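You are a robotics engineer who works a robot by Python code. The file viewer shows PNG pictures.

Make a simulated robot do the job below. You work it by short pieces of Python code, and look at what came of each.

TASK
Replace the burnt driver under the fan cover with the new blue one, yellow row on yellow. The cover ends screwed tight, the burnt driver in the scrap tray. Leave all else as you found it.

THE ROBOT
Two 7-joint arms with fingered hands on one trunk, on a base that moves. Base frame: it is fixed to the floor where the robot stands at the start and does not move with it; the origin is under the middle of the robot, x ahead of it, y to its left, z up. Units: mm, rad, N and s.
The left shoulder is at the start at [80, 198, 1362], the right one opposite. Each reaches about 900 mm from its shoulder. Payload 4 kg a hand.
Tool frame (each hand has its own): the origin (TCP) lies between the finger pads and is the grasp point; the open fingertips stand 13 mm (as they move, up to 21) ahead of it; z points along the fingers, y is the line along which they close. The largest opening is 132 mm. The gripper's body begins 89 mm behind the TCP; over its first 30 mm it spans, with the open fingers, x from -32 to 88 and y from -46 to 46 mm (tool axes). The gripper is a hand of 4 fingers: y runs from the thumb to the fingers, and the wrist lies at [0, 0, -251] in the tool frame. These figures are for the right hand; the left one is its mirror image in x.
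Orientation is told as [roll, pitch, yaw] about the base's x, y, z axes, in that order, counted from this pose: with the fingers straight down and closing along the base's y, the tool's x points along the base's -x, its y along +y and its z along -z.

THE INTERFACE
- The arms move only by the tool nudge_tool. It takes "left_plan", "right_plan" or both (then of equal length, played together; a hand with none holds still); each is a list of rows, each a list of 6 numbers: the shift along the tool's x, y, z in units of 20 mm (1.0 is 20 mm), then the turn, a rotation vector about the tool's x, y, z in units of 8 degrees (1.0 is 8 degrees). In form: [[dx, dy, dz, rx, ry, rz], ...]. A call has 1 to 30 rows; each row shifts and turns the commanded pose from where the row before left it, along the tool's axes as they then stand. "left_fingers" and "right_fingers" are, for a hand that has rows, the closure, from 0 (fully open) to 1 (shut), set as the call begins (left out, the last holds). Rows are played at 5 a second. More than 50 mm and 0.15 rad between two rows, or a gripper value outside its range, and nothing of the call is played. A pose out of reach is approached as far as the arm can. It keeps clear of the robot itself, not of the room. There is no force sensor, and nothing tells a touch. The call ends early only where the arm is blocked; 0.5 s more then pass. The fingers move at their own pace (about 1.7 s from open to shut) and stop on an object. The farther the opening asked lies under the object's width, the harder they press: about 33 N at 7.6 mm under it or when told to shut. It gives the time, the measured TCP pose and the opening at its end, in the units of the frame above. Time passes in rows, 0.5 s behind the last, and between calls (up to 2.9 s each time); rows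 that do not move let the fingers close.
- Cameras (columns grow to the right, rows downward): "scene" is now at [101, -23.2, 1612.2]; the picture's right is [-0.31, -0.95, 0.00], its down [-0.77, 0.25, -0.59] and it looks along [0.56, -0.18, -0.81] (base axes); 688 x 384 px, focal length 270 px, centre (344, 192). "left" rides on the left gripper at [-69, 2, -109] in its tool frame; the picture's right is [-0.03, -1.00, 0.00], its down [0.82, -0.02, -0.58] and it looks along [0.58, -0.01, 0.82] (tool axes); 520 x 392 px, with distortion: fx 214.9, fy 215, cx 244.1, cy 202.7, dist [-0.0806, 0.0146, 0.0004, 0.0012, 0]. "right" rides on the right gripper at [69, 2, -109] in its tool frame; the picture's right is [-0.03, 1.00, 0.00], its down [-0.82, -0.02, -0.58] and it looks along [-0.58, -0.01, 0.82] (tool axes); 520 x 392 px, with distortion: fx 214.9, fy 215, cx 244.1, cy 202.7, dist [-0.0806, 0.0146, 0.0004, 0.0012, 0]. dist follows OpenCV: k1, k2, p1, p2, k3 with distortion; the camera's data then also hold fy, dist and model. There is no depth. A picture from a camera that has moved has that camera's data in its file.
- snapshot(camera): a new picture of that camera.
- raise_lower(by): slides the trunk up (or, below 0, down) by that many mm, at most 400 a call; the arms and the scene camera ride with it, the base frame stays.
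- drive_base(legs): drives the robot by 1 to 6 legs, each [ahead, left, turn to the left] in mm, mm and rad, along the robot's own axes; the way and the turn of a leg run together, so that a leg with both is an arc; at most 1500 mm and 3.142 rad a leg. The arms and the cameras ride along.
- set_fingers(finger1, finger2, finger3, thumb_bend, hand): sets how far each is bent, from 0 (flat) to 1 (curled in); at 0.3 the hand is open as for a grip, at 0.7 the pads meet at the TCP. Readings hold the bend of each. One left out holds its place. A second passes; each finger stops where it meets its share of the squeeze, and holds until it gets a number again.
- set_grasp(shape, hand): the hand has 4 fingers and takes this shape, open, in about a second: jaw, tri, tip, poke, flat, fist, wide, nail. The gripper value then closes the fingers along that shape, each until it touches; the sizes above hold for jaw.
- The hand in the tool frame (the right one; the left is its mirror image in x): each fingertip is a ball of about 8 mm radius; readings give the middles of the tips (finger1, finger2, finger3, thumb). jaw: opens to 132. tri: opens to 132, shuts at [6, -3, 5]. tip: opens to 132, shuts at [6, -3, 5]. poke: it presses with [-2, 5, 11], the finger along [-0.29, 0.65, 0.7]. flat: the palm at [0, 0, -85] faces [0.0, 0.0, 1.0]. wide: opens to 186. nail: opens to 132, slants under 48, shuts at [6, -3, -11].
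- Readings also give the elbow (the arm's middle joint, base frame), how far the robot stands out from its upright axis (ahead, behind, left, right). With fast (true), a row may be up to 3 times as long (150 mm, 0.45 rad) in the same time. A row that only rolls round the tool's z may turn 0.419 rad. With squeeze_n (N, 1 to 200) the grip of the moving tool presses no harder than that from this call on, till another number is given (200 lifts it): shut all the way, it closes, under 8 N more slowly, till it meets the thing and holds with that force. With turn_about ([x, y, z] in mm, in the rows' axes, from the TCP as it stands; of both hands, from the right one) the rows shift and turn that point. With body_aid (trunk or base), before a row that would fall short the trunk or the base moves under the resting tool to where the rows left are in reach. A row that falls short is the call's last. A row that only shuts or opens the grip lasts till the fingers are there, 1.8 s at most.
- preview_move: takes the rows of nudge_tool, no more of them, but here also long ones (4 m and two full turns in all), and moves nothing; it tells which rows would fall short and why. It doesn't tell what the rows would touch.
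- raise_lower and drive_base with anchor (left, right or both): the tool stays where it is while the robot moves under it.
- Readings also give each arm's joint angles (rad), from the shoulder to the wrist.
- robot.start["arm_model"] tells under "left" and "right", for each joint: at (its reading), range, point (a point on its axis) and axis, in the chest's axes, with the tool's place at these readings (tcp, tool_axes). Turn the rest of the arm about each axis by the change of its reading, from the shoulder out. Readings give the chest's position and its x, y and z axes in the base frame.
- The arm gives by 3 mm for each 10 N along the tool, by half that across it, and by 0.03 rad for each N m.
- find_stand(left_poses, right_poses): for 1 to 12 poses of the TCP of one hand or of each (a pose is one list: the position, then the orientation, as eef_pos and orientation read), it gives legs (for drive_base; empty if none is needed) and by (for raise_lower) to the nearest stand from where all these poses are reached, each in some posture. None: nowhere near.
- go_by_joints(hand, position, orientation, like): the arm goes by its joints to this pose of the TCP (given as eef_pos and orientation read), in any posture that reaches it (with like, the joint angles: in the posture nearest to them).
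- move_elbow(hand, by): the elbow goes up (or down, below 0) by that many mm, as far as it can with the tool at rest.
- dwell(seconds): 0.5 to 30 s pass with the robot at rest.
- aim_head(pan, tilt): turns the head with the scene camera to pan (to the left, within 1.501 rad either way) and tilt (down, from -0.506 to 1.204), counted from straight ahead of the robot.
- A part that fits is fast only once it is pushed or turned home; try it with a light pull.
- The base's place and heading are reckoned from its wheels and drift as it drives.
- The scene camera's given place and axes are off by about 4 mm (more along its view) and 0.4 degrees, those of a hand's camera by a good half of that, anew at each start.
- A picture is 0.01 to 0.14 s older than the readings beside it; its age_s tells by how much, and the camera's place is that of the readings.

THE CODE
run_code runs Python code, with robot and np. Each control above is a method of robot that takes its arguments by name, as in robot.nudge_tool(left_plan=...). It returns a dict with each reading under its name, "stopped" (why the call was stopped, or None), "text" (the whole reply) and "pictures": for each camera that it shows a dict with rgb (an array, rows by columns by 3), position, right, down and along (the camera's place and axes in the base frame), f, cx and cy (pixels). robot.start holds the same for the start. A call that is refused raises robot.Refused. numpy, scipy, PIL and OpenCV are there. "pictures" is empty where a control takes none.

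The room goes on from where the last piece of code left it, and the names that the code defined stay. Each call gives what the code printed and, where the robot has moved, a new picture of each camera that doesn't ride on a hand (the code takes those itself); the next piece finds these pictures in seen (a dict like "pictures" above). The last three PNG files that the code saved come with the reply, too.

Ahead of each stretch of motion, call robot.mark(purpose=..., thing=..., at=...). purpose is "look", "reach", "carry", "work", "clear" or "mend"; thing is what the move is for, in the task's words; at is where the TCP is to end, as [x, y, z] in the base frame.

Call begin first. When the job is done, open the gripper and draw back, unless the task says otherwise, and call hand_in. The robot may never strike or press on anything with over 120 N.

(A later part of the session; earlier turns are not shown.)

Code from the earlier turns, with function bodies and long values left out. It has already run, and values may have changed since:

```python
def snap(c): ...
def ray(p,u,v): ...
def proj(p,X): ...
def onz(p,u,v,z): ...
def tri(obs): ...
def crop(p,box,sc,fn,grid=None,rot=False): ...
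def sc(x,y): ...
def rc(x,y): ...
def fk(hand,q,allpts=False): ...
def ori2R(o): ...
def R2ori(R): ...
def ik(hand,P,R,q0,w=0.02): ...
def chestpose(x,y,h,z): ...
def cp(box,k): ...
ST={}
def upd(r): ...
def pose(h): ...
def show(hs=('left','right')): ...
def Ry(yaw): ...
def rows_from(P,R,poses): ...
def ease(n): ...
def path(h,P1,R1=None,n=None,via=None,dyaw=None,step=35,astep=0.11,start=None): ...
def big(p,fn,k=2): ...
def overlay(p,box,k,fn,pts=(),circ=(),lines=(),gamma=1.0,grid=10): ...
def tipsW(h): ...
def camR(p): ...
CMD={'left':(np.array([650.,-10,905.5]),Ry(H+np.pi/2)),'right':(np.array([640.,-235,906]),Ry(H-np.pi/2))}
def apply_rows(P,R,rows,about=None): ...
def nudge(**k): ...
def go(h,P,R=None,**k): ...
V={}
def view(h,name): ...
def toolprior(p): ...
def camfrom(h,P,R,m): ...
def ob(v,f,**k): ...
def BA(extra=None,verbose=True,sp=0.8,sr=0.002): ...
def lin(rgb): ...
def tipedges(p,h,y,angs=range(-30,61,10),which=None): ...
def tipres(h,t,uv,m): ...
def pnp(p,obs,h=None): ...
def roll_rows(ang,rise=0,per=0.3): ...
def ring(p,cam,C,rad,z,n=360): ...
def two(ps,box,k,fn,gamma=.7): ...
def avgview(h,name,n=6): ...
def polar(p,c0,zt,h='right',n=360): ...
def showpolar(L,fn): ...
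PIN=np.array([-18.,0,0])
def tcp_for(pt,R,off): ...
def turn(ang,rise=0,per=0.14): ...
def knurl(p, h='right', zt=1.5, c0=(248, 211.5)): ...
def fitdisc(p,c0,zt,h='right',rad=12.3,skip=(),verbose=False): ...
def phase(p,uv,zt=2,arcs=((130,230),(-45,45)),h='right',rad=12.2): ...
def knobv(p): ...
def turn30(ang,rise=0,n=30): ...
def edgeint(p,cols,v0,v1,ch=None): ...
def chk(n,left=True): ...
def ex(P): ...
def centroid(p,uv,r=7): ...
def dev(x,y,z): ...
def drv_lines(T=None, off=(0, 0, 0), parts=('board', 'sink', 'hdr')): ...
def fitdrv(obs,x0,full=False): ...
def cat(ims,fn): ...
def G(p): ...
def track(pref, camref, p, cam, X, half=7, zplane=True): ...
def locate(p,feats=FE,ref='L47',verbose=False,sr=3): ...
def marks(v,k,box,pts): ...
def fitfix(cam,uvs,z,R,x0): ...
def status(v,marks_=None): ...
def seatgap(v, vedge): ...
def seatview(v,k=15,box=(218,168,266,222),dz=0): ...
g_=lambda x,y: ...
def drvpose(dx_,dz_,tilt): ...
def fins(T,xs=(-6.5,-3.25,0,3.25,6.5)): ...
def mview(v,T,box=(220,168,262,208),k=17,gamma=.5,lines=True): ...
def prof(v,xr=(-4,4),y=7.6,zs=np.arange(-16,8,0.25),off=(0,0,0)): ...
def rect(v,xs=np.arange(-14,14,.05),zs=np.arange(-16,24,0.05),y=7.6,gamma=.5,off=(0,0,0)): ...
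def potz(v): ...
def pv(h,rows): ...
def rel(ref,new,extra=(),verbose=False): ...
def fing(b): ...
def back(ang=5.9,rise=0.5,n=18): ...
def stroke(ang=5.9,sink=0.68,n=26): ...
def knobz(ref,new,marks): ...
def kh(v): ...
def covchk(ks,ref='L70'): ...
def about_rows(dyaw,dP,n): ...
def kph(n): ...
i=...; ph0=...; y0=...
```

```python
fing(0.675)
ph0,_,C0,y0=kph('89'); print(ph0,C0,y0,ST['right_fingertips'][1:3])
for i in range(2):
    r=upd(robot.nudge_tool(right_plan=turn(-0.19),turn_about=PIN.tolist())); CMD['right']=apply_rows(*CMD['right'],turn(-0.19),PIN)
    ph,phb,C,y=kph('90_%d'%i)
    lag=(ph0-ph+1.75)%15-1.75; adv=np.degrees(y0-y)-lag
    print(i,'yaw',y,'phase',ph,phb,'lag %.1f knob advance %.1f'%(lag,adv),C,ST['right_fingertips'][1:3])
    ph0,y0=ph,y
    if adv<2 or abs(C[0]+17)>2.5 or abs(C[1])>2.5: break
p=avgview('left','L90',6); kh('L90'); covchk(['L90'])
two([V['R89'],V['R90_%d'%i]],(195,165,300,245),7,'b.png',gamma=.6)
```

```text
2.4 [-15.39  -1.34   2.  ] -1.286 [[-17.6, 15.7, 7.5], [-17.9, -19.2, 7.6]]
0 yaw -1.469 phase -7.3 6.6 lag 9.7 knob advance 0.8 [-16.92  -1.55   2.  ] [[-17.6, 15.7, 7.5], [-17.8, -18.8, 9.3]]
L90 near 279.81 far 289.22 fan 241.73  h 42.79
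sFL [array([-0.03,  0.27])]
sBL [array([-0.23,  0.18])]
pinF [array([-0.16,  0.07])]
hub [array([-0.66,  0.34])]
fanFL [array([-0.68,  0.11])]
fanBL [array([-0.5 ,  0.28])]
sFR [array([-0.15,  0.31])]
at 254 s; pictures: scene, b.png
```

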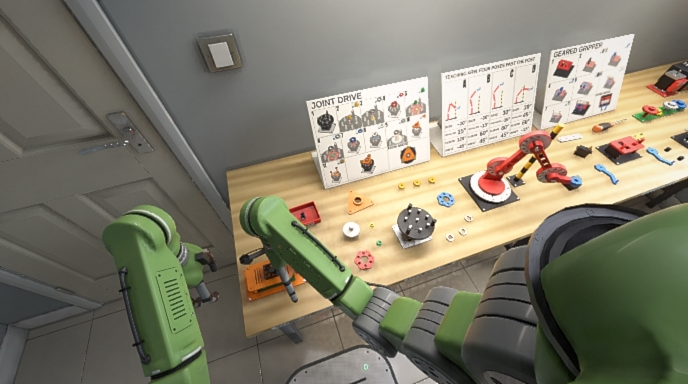

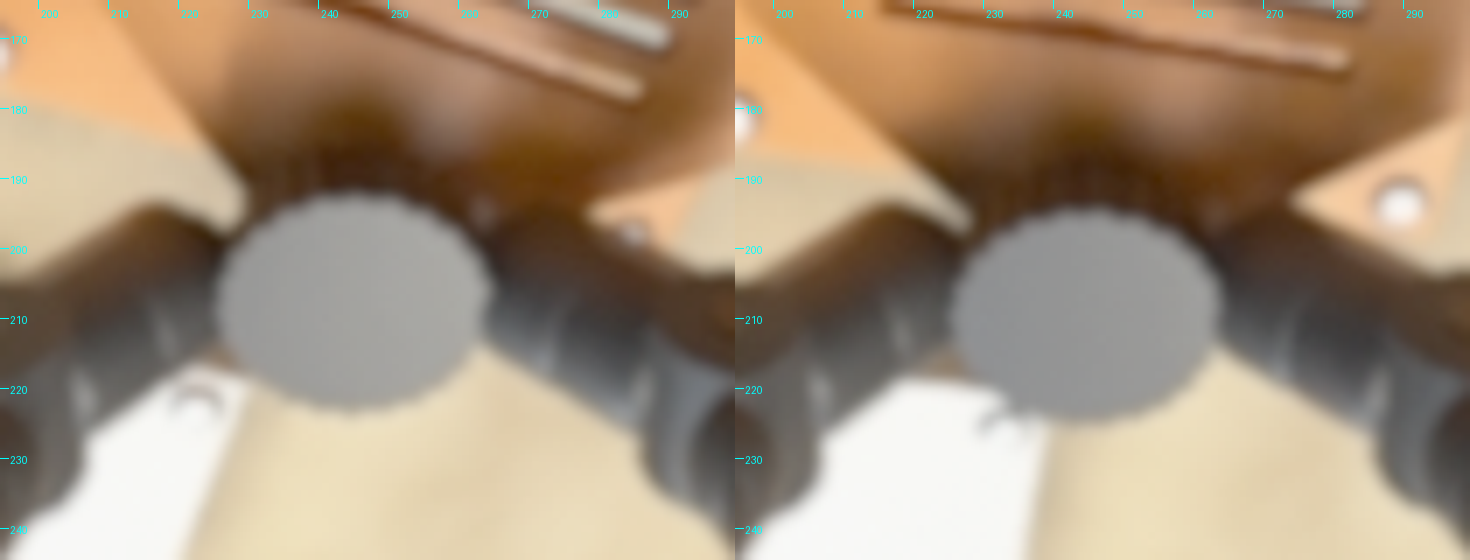

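```python
r=nudge(right_plan=turn(-0.19),turn_about=PIN.tolist())
ph,phb,C,y=kph('91')
lag=(ph0-ph+1.75)%15-1.75; adv=np.degrees(y0-y)-lag
print('yaw',y,'phase',ph,phb,'lag %.1f knob advance %.1f'%(lag,adv),C,ST['right_fingertips'][1:3])
ph0,y0=ph,y
p=avgview('left','L91',6); kh('L91'); covchk(['L91'])
two([V['R90_0'],V['R91']],(195,165,300,245),7,'b.png',gamma=.6)
```

```text
right cmd [ 650.93 -196.86  836.46] yaw -1.670 read-cmd [0.57 0.06 0.64] mrad [ 0.54  5.98 17.43] w 177.7
yaw -1.653 phase 3.2 -2.2 lag 4.5 knob advance 6.0 [-16.93  -0.56   2.  ] [[-18.5, 18.1, 6.7], [-17.8, -18.8, 9.3]]
L91 near 279.60 far 289.11 fan 241.54  h 42.82
sFL [array([-0.03,  0.07])]
sBL [array([-0.07, -0.  ])]
pinF [array([-0.01, -0.03])]
hub [array([-0.19, -0.04])]
fanFL [array([-0.69, -0.1 ])]
fanBL [array([-0.49,  0.04])]
sFR [array([-0.15, -0.05])]
at 255 s; pictures: scene, b.png
```

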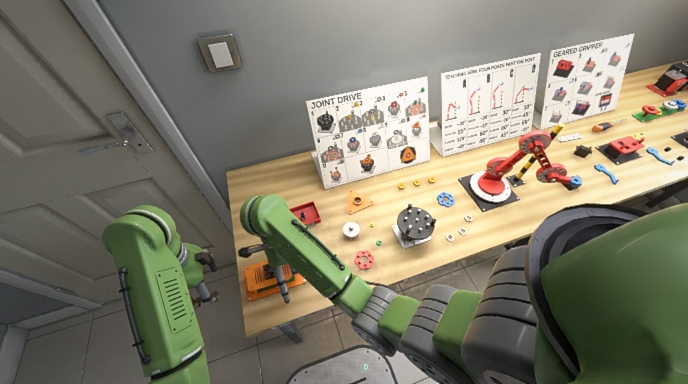

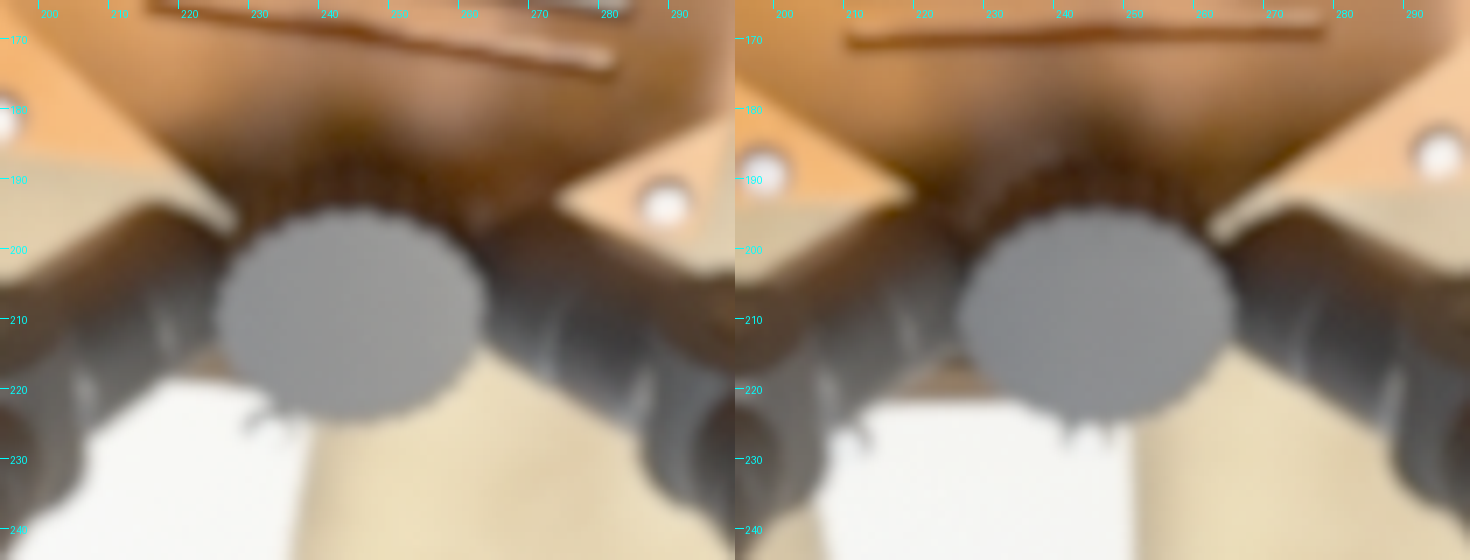

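```python
r=nudge(right_plan=turn(-0.2),turn_about=PIN.tolist())
ph,phb,C,y=kph('92')
lag=(ph0-ph+1.75)%15-1.75; adv=np.degrees(y0-y)-lag
print('yaw',y,'phase',ph,phb,'lag %.1f knob advance %.1f'%(lag,adv),C,ST['right_fingertips'][1:3],ST['right_joint angles'][6])
ph0,y0=ph,y
p=avgview('left','L92',6); kh('L92'); covchk(['L92'])
two([V['R90_0'],V['R91'],V['R92']],(220,183,272,230),10,'b.png',gamma=.6)
```

```text
right cmd [ 654.45 -197.58  836.46] yaw -1.870 read-cmd [-0.95 -2.72  1.74] mrad [-12.16   4.72  12.42] w 177.7
yaw -1.858 phase 6.1 6.0 lag 12.1 knob advance -0.4 [-13.7   -0.74   2.  ] [[-17.4, 16.8, 5.9], [-17.8, -18.8, 9.3]] 2.697
L92 near 279.07 far 288.45 fan 240.81  h 42.95
sFL [array([ 0.42, -0.95])]
sBL [array([ 0.57, -1.12])]
pinF [array([-0.05, -1.07])]
hub [array([-0.02, -0.79])]
fanFL [array([-0.15, -0.93])]
fanBL [array([-0.1 , -0.92])]
sFR [array([ 0.05, -0.44])]
at 256 s; pictures: scene, b.png
```

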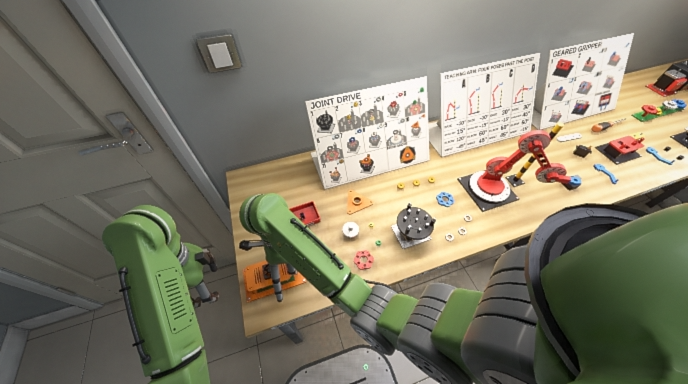

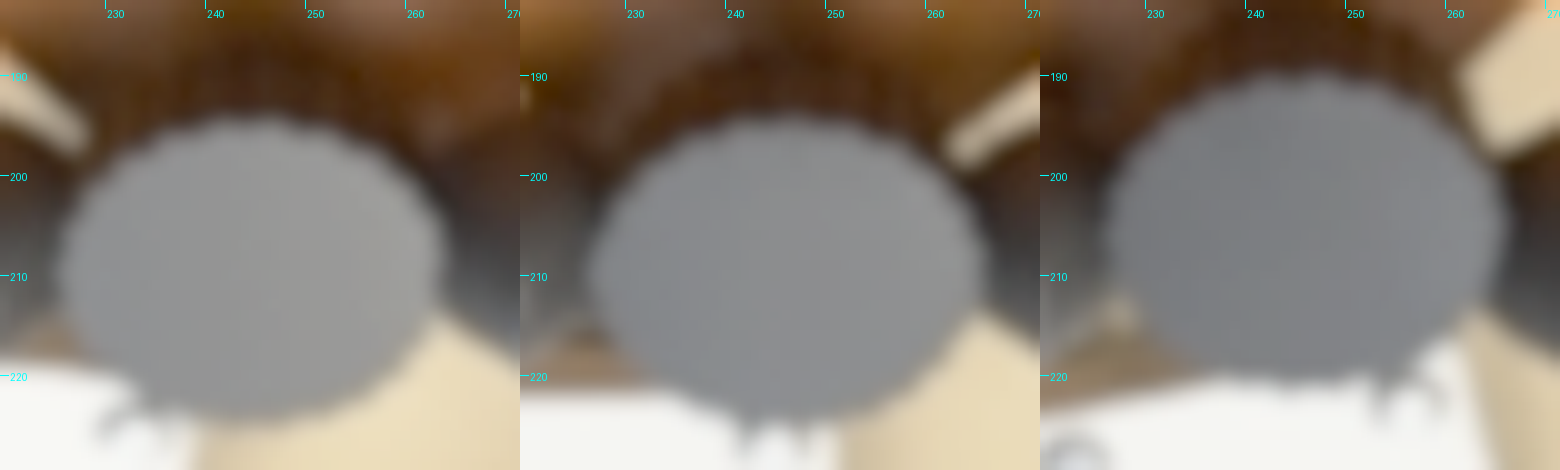

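```python
fing(0.595); chk('93'); kh('L93'); covchk(['L4','L93'])
ph,phb,C,y=kph('93'); print(ph,phb,C,y,'world phase',(ph-np.degrees(y))%15)
for v in ['R83','R86','R88_3','R88_4','R89','R90_0','R91','R92','R93']:
    p=V[v]; uv2,rad,C=fitdisc(p,(247,211),2,skip=[(25,75),(285,335)]); a=phase(p,uv2); yy=R2ori(p['read'][1])[2]
    print(v,'yaw %.3f'%yy,a,'world %.1f'%((a[1][0]-np.degrees(yy))%15),'rad %.2f'%rad,C)
for v in V:
    if v[0]=='R' and v[1:3].isdigit() and int(v[1:3])<16:
        p=V[v]
        try:
            uv2,rad,C=fitdisc(p,(247,211),2,skip=[(25,75),(285,335)]); a=phase(p,uv2); yy=R2ori(p['read'][1])[2]
            print(v,p['read'][0],'yaw %.3f'%yy,a,'world %.1f'%((a[1][0]-np.degrees(yy))%15),'rad %.2f'%rad,C,p['tips'][1:3].tolist() if 'tips' in p else '')
        except Exception as e: print(v,'-',str(e)[:30])
two([V['L4'],V['L93']],(215,170,295,300),6,'a.png',gamma=.7)
```

```text
knob [246.51 210.75] 12.11 [-16.48  -0.41   2.  ] [(6.0, 0.033), (5.6, 0.04)] tips [[-18.4, 26.3, 4.9], [-17.2, -27.5, 6.1]] j7 2.721
  knob near 279.51 far 288.90 fan 241.50 diff 38.01
L93 near 279.51 far 288.90 fan 241.50  h 42.70
sFL [array([-0.15, -0.05]), array([ 0.26, -0.32])]
sBL [array([-0.02, -0.33]), array([ 0.55, -0.6 ])]
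pinF [array([-0.35,  0.04]), array([ 0.17, -0.26])]
hub [array([-0.42,  0.02]), array([-0.42, -0.16])]
fanFL [array([-0.57,  0.11]), array([-0.29, -0.22])]
fanBL [array([-0.32, -0.01]), array([-0.08, -0.26])]
sFR [array([-0.12, -0.06]), array([-0.09,  0.  ])]
5.7 6.0 [-16.47  -0.4    2.  ] -1.86 world phase 7.27014989433313
R83 yaw -1.882 [(6.1, 0.025), (7.2, 0.034)] world 10.0 rad 12.13 [-17.05   1.26   2.  ]
R86 yaw 0.110 [(-7.1, 0.024), (7.4, 0.039)] world 1.1 rad 12.08 [-17.32  -0.1    2.  ]
R88_3 yaw -1.078 [(-3.3, 0.021), (-3.2, 0.044)] world 13.6 rad 11.98 [-16.65  -0.21   2.  ]
R88_4 yaw -1.286 [(2.9, 0.025), (2.6, 0.044)] world 1.3 rad 12.07 [-16.55  -0.16   2.  ]
R89 yaw -1.286 [(2.2, 0.029), (2.4, 0.031)] world 1.1 rad 11.89 [-15.39  -1.34   2.  ]
R90_0 yaw -1.469 [(6.6, 0.01), (-7.3, 0.036)] world 1.9 rad 11.91 [-16.92  -1.55   2.  ]
R91 yaw -1.653 [(-2.2, 0.035), (3.2, 0.029)] world 7.9 rad 12.01 [-16.93  -0.56   2.  ]
R92 yaw -1.858 [(6.0, 0.031), (6.1, 0.04)] world 7.6 rad 11.91 [-13.7   -0.74   2.  ]
R93 yaw -1.860 [(6.0, 0.033), (5.7, 0.04)] world 7.3 rad 12.10 [-16.47  -0.4    2.  ]
R3 [ 640.  -235.1  906.8] yaw -1.656 [(4.0, 0.01), (-6.6, 0.007)] world 13.3 rad 13.48 [-20.52   1.23   2.  ] [[-17.6, 34.0, 4.9], [-17.8, -34.5, 4.7]]
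R4 [ 648.6 -213.   860.3] yaw -1.954 [(2.8, 0.006), (0.3, 0.013)] world 7.3 rad 12.30 [-18.92   1.21   2.  ] [[-18.3, 25.7, 4.3], [-18.0, -27.5, 4.8]]
R1 [ 545.7 -432.8 1017. ] yaw -0.086 [(3.6, 0.011), (4.6, 0.04)] world 9.5 rad 11.69 [-17.17  -1.46   2.  ] 
R2 [ 543.9 -433.9  931.1] yaw -0.086 [(2.0, 0.015), (-0.2, 0.011)] world 4.7 rad 11.53 [-18.01  -2.08   2.  ] 
R5 [ 649.4 -215.3  835.9] yaw -1.953 [(6.4, 0.091), (6.1, 0.14)] world 13.0 rad 12.98 [-16.22  -0.18   2.  ] [[-18.0, 20.0, 5.0], [-17.0, -21.0, 5.0]]
R6 [ 651.7 -214.6  836.6] yaw -1.955 [(-5.2, 0.027), (6.8, 0.097)] world 13.8 rad 11.84 [-17.83  -2.73   2.  ] [[-17.7, 14.1, 6.4], [-17.8, -13.8, 5.5]]
R7 [ 651.7 -214.6  836.6] yaw -1.955 [(2.9, 0.025), (2.2, 0.127)] world 9.2 rad 12.69 [-16.36  -0.94   2.  ] [[-17.7, 14.1, 6.4], [-17.8, -13.8, 5.5]]
R8 [ 649.  -215.   835.4] yaw -0.960 [(-6.5, 0.02), (-4.3, 0.04)] world 5.7 rad 11.45 [-15.07   2.47   2.  ] [[-18.8, 3.3, 4.4], [-17.8, -6.3, 5.3]]
R9 [ 649.9 -215.4  834.9] yaw 0.489 [(2.6, 0.085), (2.7, 0.017)] world 4.7 rad 11.32 [-17.    -1.32   2.  ] [[-18.8, 3.3, 4.4], [-17.8, -6.3, 5.3]]
R10 [ 650.7 -216.8  835. ] yaw 0.482 [(-3.1, 0.073), (-2.9, 0.067)] world 14.5 rad 12.65 [-19.66  -1.08   2.  ] [[-17.9, 30.6, 4.7], [-17.5, -29.0, 4.9]]
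R11 [ 648.7 -215.1  834.9] yaw 0.484 [(6.4, 0.051), (0.7, 0.03)] world 3.0 rad 11.47 [-17.81   1.51   2.  ] [[-17.7, 26.7, 3.3], [-17.5, -29.0, 4.9]]
R12 [ 631.5 -216.2  833.8] yaw 0.104 [(-3.0, 0.022), (-3.3, 0.036)] world 5.7 rad 12.57 [-20.75  -0.05   2.  ] [[-17.9, 30.1, 2.6], [-17.5, -29.0, 4.9]]
R13 [ 652.9 -198.   835.7] yaw -1.853 [(6.8, 0.024), (4.5, 0.03)] world 5.7 rad 12.29 [-18.     0.45   2.  ] [[-17.9, 30.1, 5.4], [-17.5, -29.0, 4.9]]
R14 [ 653.9 -199.6  833.3] yaw -1.846 [(-3.8, 0.03), (-3.6, 0.037)] world 12.2 rad 12.64 [-18.58   0.43   2.  ] [[-18.0, 18.0, 3.6], [-18.1, -18.7, 5.3]]
R15 [ 641.1 -213.4  833.4] yaw -0.417 [(6.3, 0.05), (-4.1, 0.149)] world 4.8 rad 12.41 [-15.92  -3.57   2.  ] [[-17.7, 13.7, 2.9], [-18.1, -11.4, 1.7]]
at 257 s; pictures: scene, a.png
```

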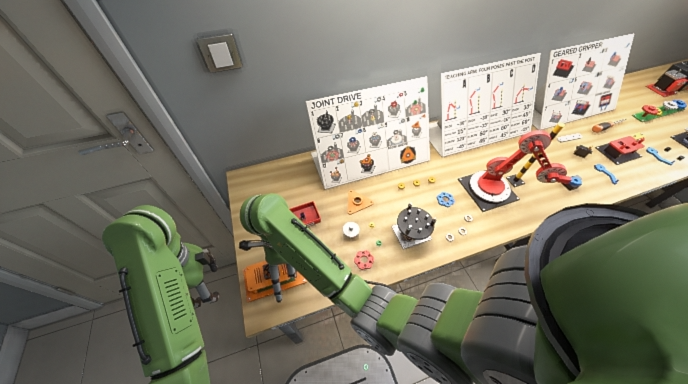

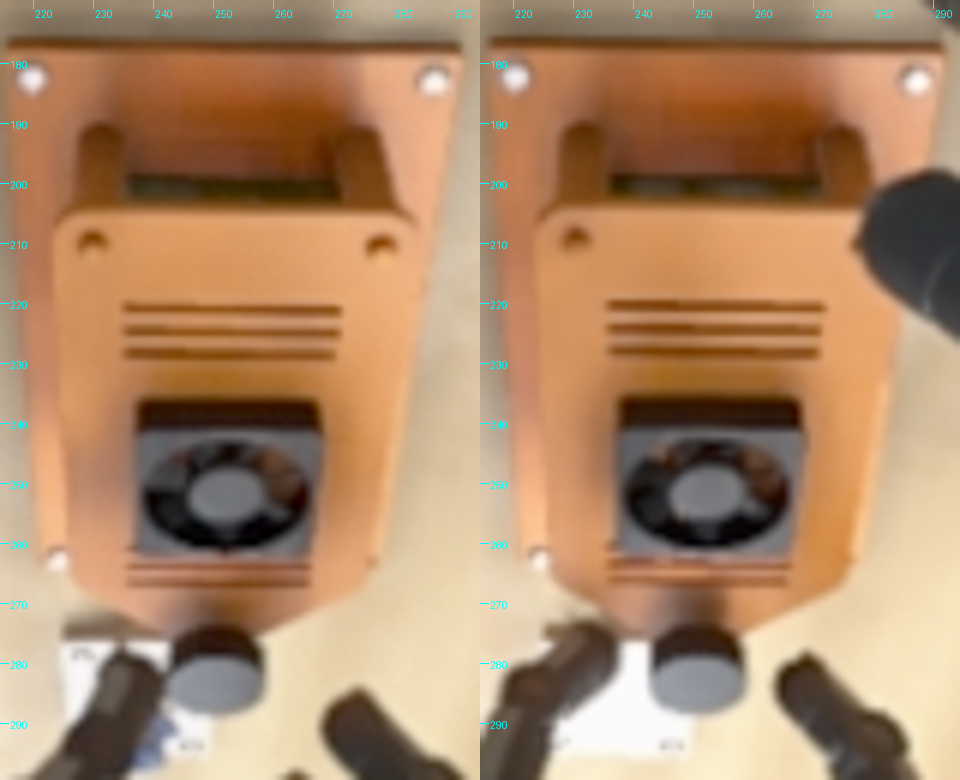

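```python
rows=turn(0.38,-0.6)
for w in rows: w[0]=0.3/20/len(rows)
r=nudge(right_plan=rows,turn_about=PIN.tolist())
fing(0.672)
ph0,_,C0,y0=kph('94'); print(ph0,C0,y0,'world %.1f'%((ph0-np.degrees(y0))%15),ST['right_fingertips'][1:3])
for i in range(2):
    r=upd(robot.nudge_tool(right_plan=turn(-0.19),turn_about=PIN.tolist())); CMD['right']=apply_rows(*CMD['right'],turn(-0.19),PIN)
    ph,phb,C,y=kph('95_%d'%i)
    lag=(ph0-ph+1.75)%15-1.75; adv=np.degrees(y0-y)-lag
    print(i,'yaw',y,'phase',ph,phb,'lag %.1f knob advance %.1f'%(lag,adv),'world %.1f'%((ph-np.degrees(y))%15),C,ST['right_fingertips'][1:3])
    ph0,y0=ph,y
    if abs(C[0]+17)>2.5 or abs(C[1])>2.5: break
fing(0.595)
ph,phb,C,y=kph('96'); print('free',ph,phb,C,y,'world phase %.1f'%((ph-np.degrees(y))%15))
p=avgview('left','L96',6); kh('L96'); covchk(['L96'])
two([V['R94'],V['R95_0'],V['R95_%d'%i]],(205,175,290,235),6,'b.png',gamma=.6)
```

```text
right cmd [ 647.74 -196.54  835.86] yaw -1.490 read-cmd [-0.24  0.34  1.54] mrad [ 1.26 -2.9  12.43] w 177.8
-2.4 [-17.54  -1.08   2.  ] -1.48 world 7.4 [[-17.5, 17.0, 6.5], [-17.9, -19.0, 6.9]]
0 yaw -1.667 phase 2.6 -2.9 lag 10.0 knob advance 0.7 world 8.1 [-17.3   0.1   2. ] [[-17.7, 17.9, 7.2], [-17.6, -18.5, 7.4]]
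1 yaw -1.851 phase -6.9 7.4 lag 9.5 knob advance 1.0 world 9.2 [-14.44  -0.79   2.  ] [[-17.5, 17.2, 5.7], [-17.9, -19.9, 8.2]]
free 6.8 7.5 [-17.69   0.45   2.  ] -1.858 world phase 8.3
L96 near 279.54 far 288.94 fan 241.51  h 42.73
sFL [array([ 0.33, -0.26])]
sBL [array([ 0.7 , -0.57])]
pinF [array([ 0.14, -0.14])]
hub [array([-0.3 , -0.21])]
fanFL [array([-0.32, -0.23])]
fanBL [array([-0.09, -0.13])]
sFR [array([-0.12,  0.01])]
at 262 s; pictures: scene, b.png
```

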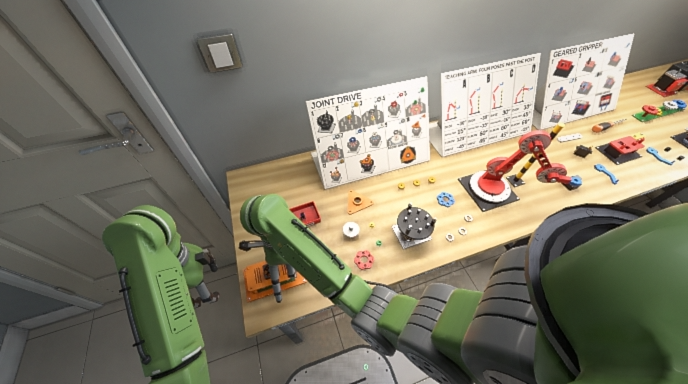

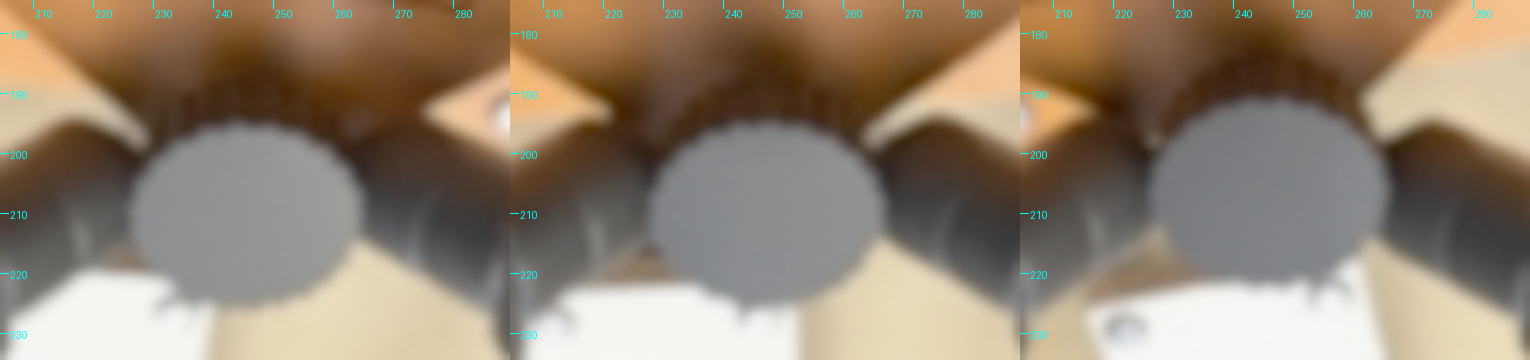

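```python
rowsR=go('right',[590,-330,960],Ry(-1.0),n=12,via=[[654,-198,930]])
rowsL=go('left',[590,40,960],n=12)
t=robot.preview_move(right_plan=rowsR,left_plan=rowsL)['text']; print(t[:300])
if t.startswith('every row'):
    robot.mark(purpose='clear',thing='both hands away from the screwed cover',at=[590,-330,960])
    r=nudge(right_plan=rowsR,left_plan=rowsL,right_fingers=0.0,left_fingers=0.0)
    show()
    big(avgview('right','R97',3),'a.png'); big(avgview('left','L97',3),'b.png')
```

```text
left hand would fall short: row 4, 5, 6, 7, 8, 9, 10, 11, 12 (row 4: the arm would meet the robot's body; short by 9.0 mm and 0.0 rad; the last pose is in reach with the trunk moved by 100.0 mm; with body_aid the robot looks for a place from which the rows are in reach)
right hand would fall short:
at 262 s; pictures: scene
```

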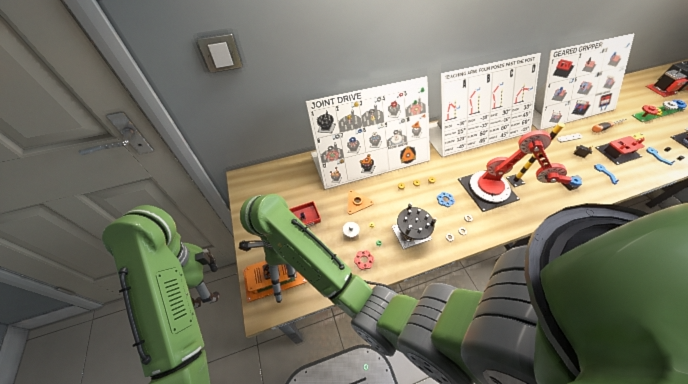

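```python
for P,yaw in [([650,-340,930],-1.3),([660,-330,925],-1.0),([640,-360,925],-1.3),([670,-330,935],-1.5)]:
    rows=go('right',P,Ry(yaw),n=11,via=[[654,-198,915]]); print(P,yaw,robot.preview_move(right_plan=rows)['text'][:160])
for P in [[660,40,915],[670,30,920],[650,30,905]]:
    rows=go('left',P,n=11); print(P,robot.preview_move(left_plan=rows)['text'][:160])
```

```text
[650, -340, 930] -1.3 every row is in reach
right fingertips at the last pose, as now bent (base frame): [[739.0, -296.0, 938.0], [682.0, -350.0, 925.0], [631.0, -364.0, 925.0], [554
[660, -330, 925] -1.0 every row is in reach
right fingertips at the last pose, as now bent (base frame): [[732.0, -262.0, 933.0], [694.0, -330.0, 920.0], [649.0, -359.0, 920.0], [571
[640, -360, 925] -1.3 every row is in reach
right fingertips at the last pose, as now bent (base frame): [[729.0, -316.0, 933.0], [672.0, -370.0, 920.0], [621.0, -384.0, 920.0], [544
[670, -330, 935] -1.5 every row is in reach
right fingertips at the last pose, as now bent (base frame): [[766.0, -304.0, 943.0], [700.0, -345.0, 930.0], [647.0, -350.0, 930.0], [574
[660, 40, 915] every row is in reach
left fingertips at the last pose, as now bent (base frame): [[628.0, 61.0, 911.0], [626.0, 25.0, 911.0], [691.0, 19.0, 911.0], [693.0, 55.
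[670, 30, 920] every row is in reach
left fingertips at the last pose, as now bent (base frame): [[638.0, 51.0, 916.0], [636.0, 15.0, 916.0], [701.0, 9.0, 916.0], [703.0, 45.0
[650, 30, 905] every row is in reach
left fingertips at the last pose, as now bent (base frame): [[618.0, 51.0, 901.0], [616.0, 15.0, 901.0], [681.0, 9.0, 901.0], [683.0, 45.0
at 262 s; pictures: scene
```

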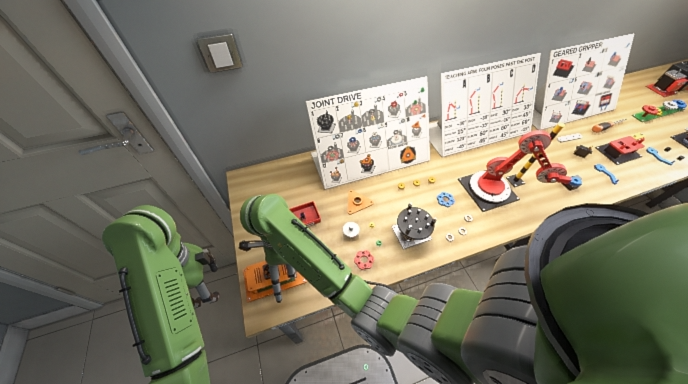

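```python
rowsR=go('right',[650,-340,930],Ry(-1.3),n=11,via=[[654,-198,915]])
rowsL=go('left',[660,40,915],n=11)
t=robot.preview_move(right_plan=rowsR,left_plan=rowsL)['text']; print(t[:100])
if t.startswith('every row'):
    robot.mark(purpose='clear',thing='both hands away from the screwed cover',at=[650,-340,930])
    r=nudge(right_plan=rowsR,left_plan=rowsL,right_fingers=0.0,left_fingers=0.0)
    show()
    big(avgview('right','R97',3),'a.png'); big(avgview('left','L97',3),'b.png')
    s=robot.snapshot(camera='scene')['pictures']['scene']; crop(s,(220,150,480,330),5,'c.png')
```

```text
every row is in reach
left fingertips at the last pose, as now bent (base frame): [[628.0, 61.0, 911
left cmd [660.  40. 915.] yaw 1.484 read-cmd [-0.1  0.2  1.5] mrad [-2.08 -0.83  3.  ] w 131.4
right cmd [ 650. -340.  930.] yaw -1.300 read-cmd [ 0.9 -1.   0.5] mrad [ 1.38  2.47 10.  ] w 131.6
left [659.9, 40.2, 916.5] [-0.001, 0.002, 1.487] w 131.4 q [0.239, -0.644, 1.407, 1.262, 1.97, 2.728, -1.412] 
   tips [[-18.1, 74.3, 4.6], [17.3, 73.8, 4.3], [18.1, -73.5, 4.8], [-17.1, -74.2, 4.8]] bend [0.3, 0.3, 0.3, 0.3]
right [650.9, -341.0, 930.5] [-0.002, 0.002, -1.29] w 131.6 q [-0.26, -0.506, 1.405, 1.152, 1.876, 2.831, 1.77] 
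   tips [[18.3, 73.9, 5.4], [-17.1, 73.6, 5.1], [-17.7, -72.9, 4.4], [17.7, -73.6, 5.5]] bend [0.3, 0.3, 0.3, 0.3]
stopped None t 264.4 chest [236.2, -199.5, 1296.0]
at 264 s; pictures: scene, a.png, b.png, c.png
```

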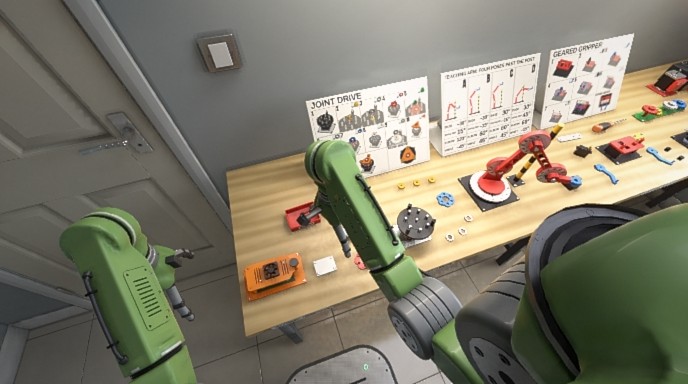

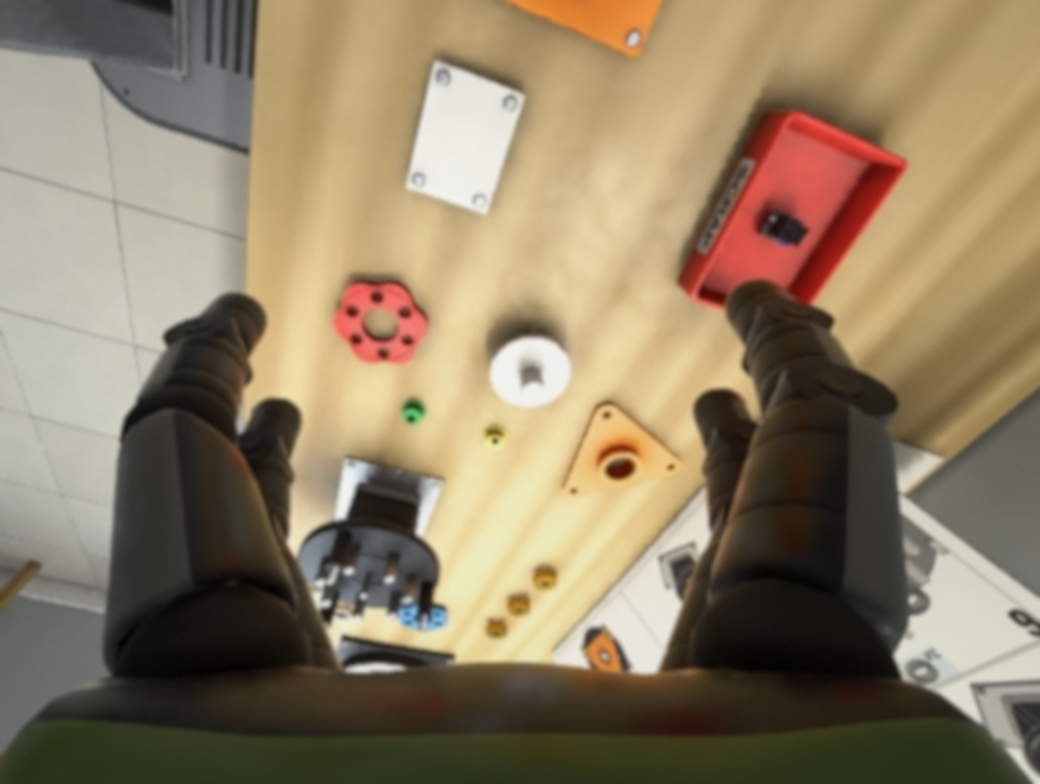

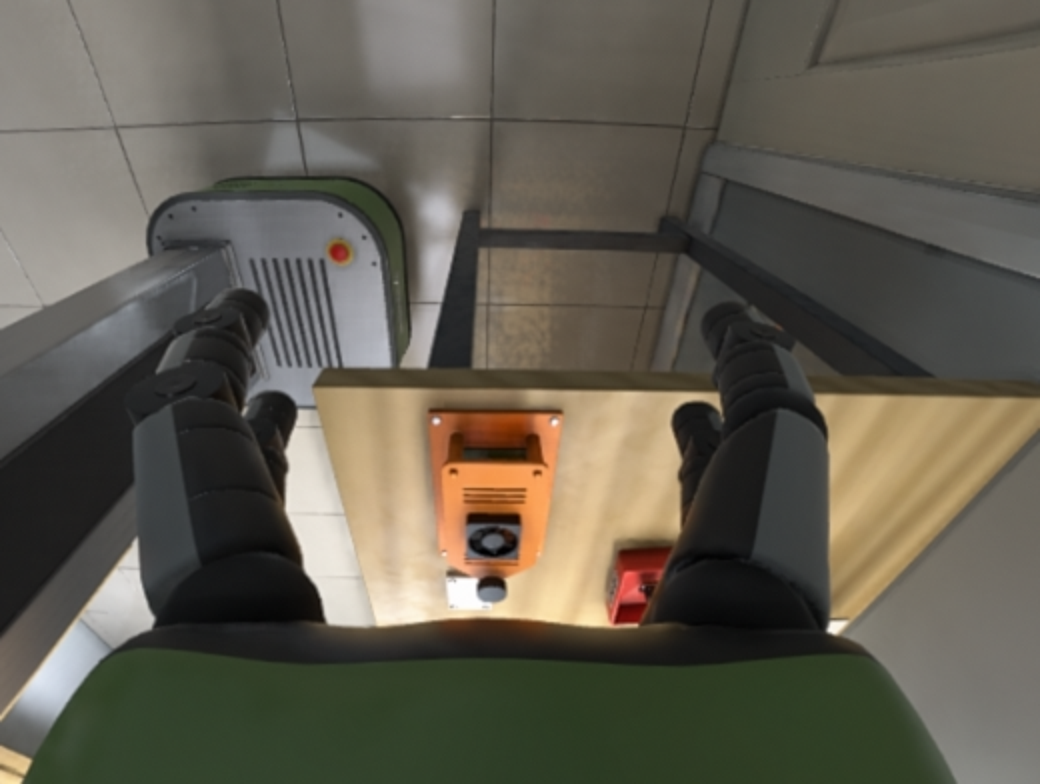

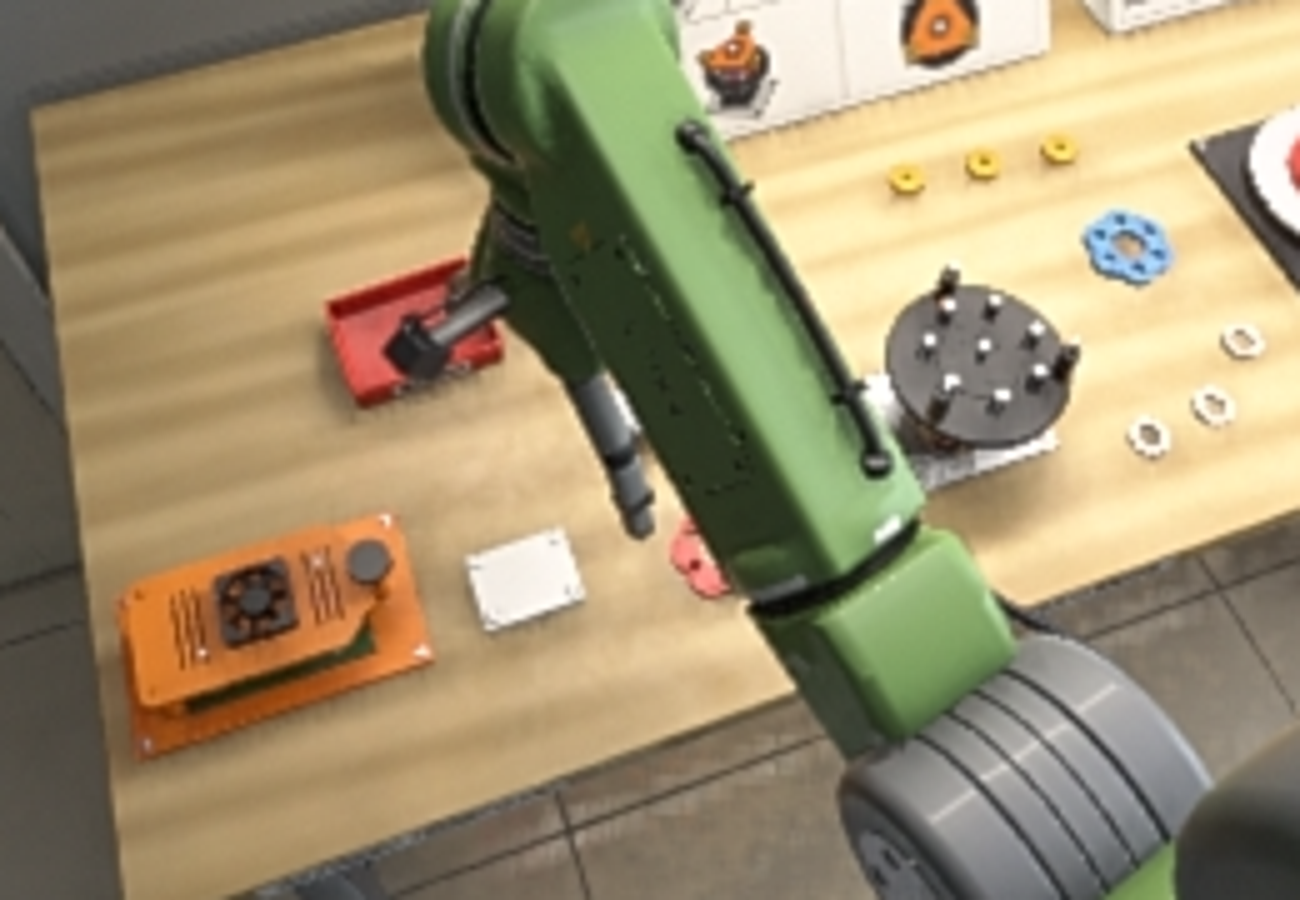

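Request:
hand_in()

```text
Handed in.
```

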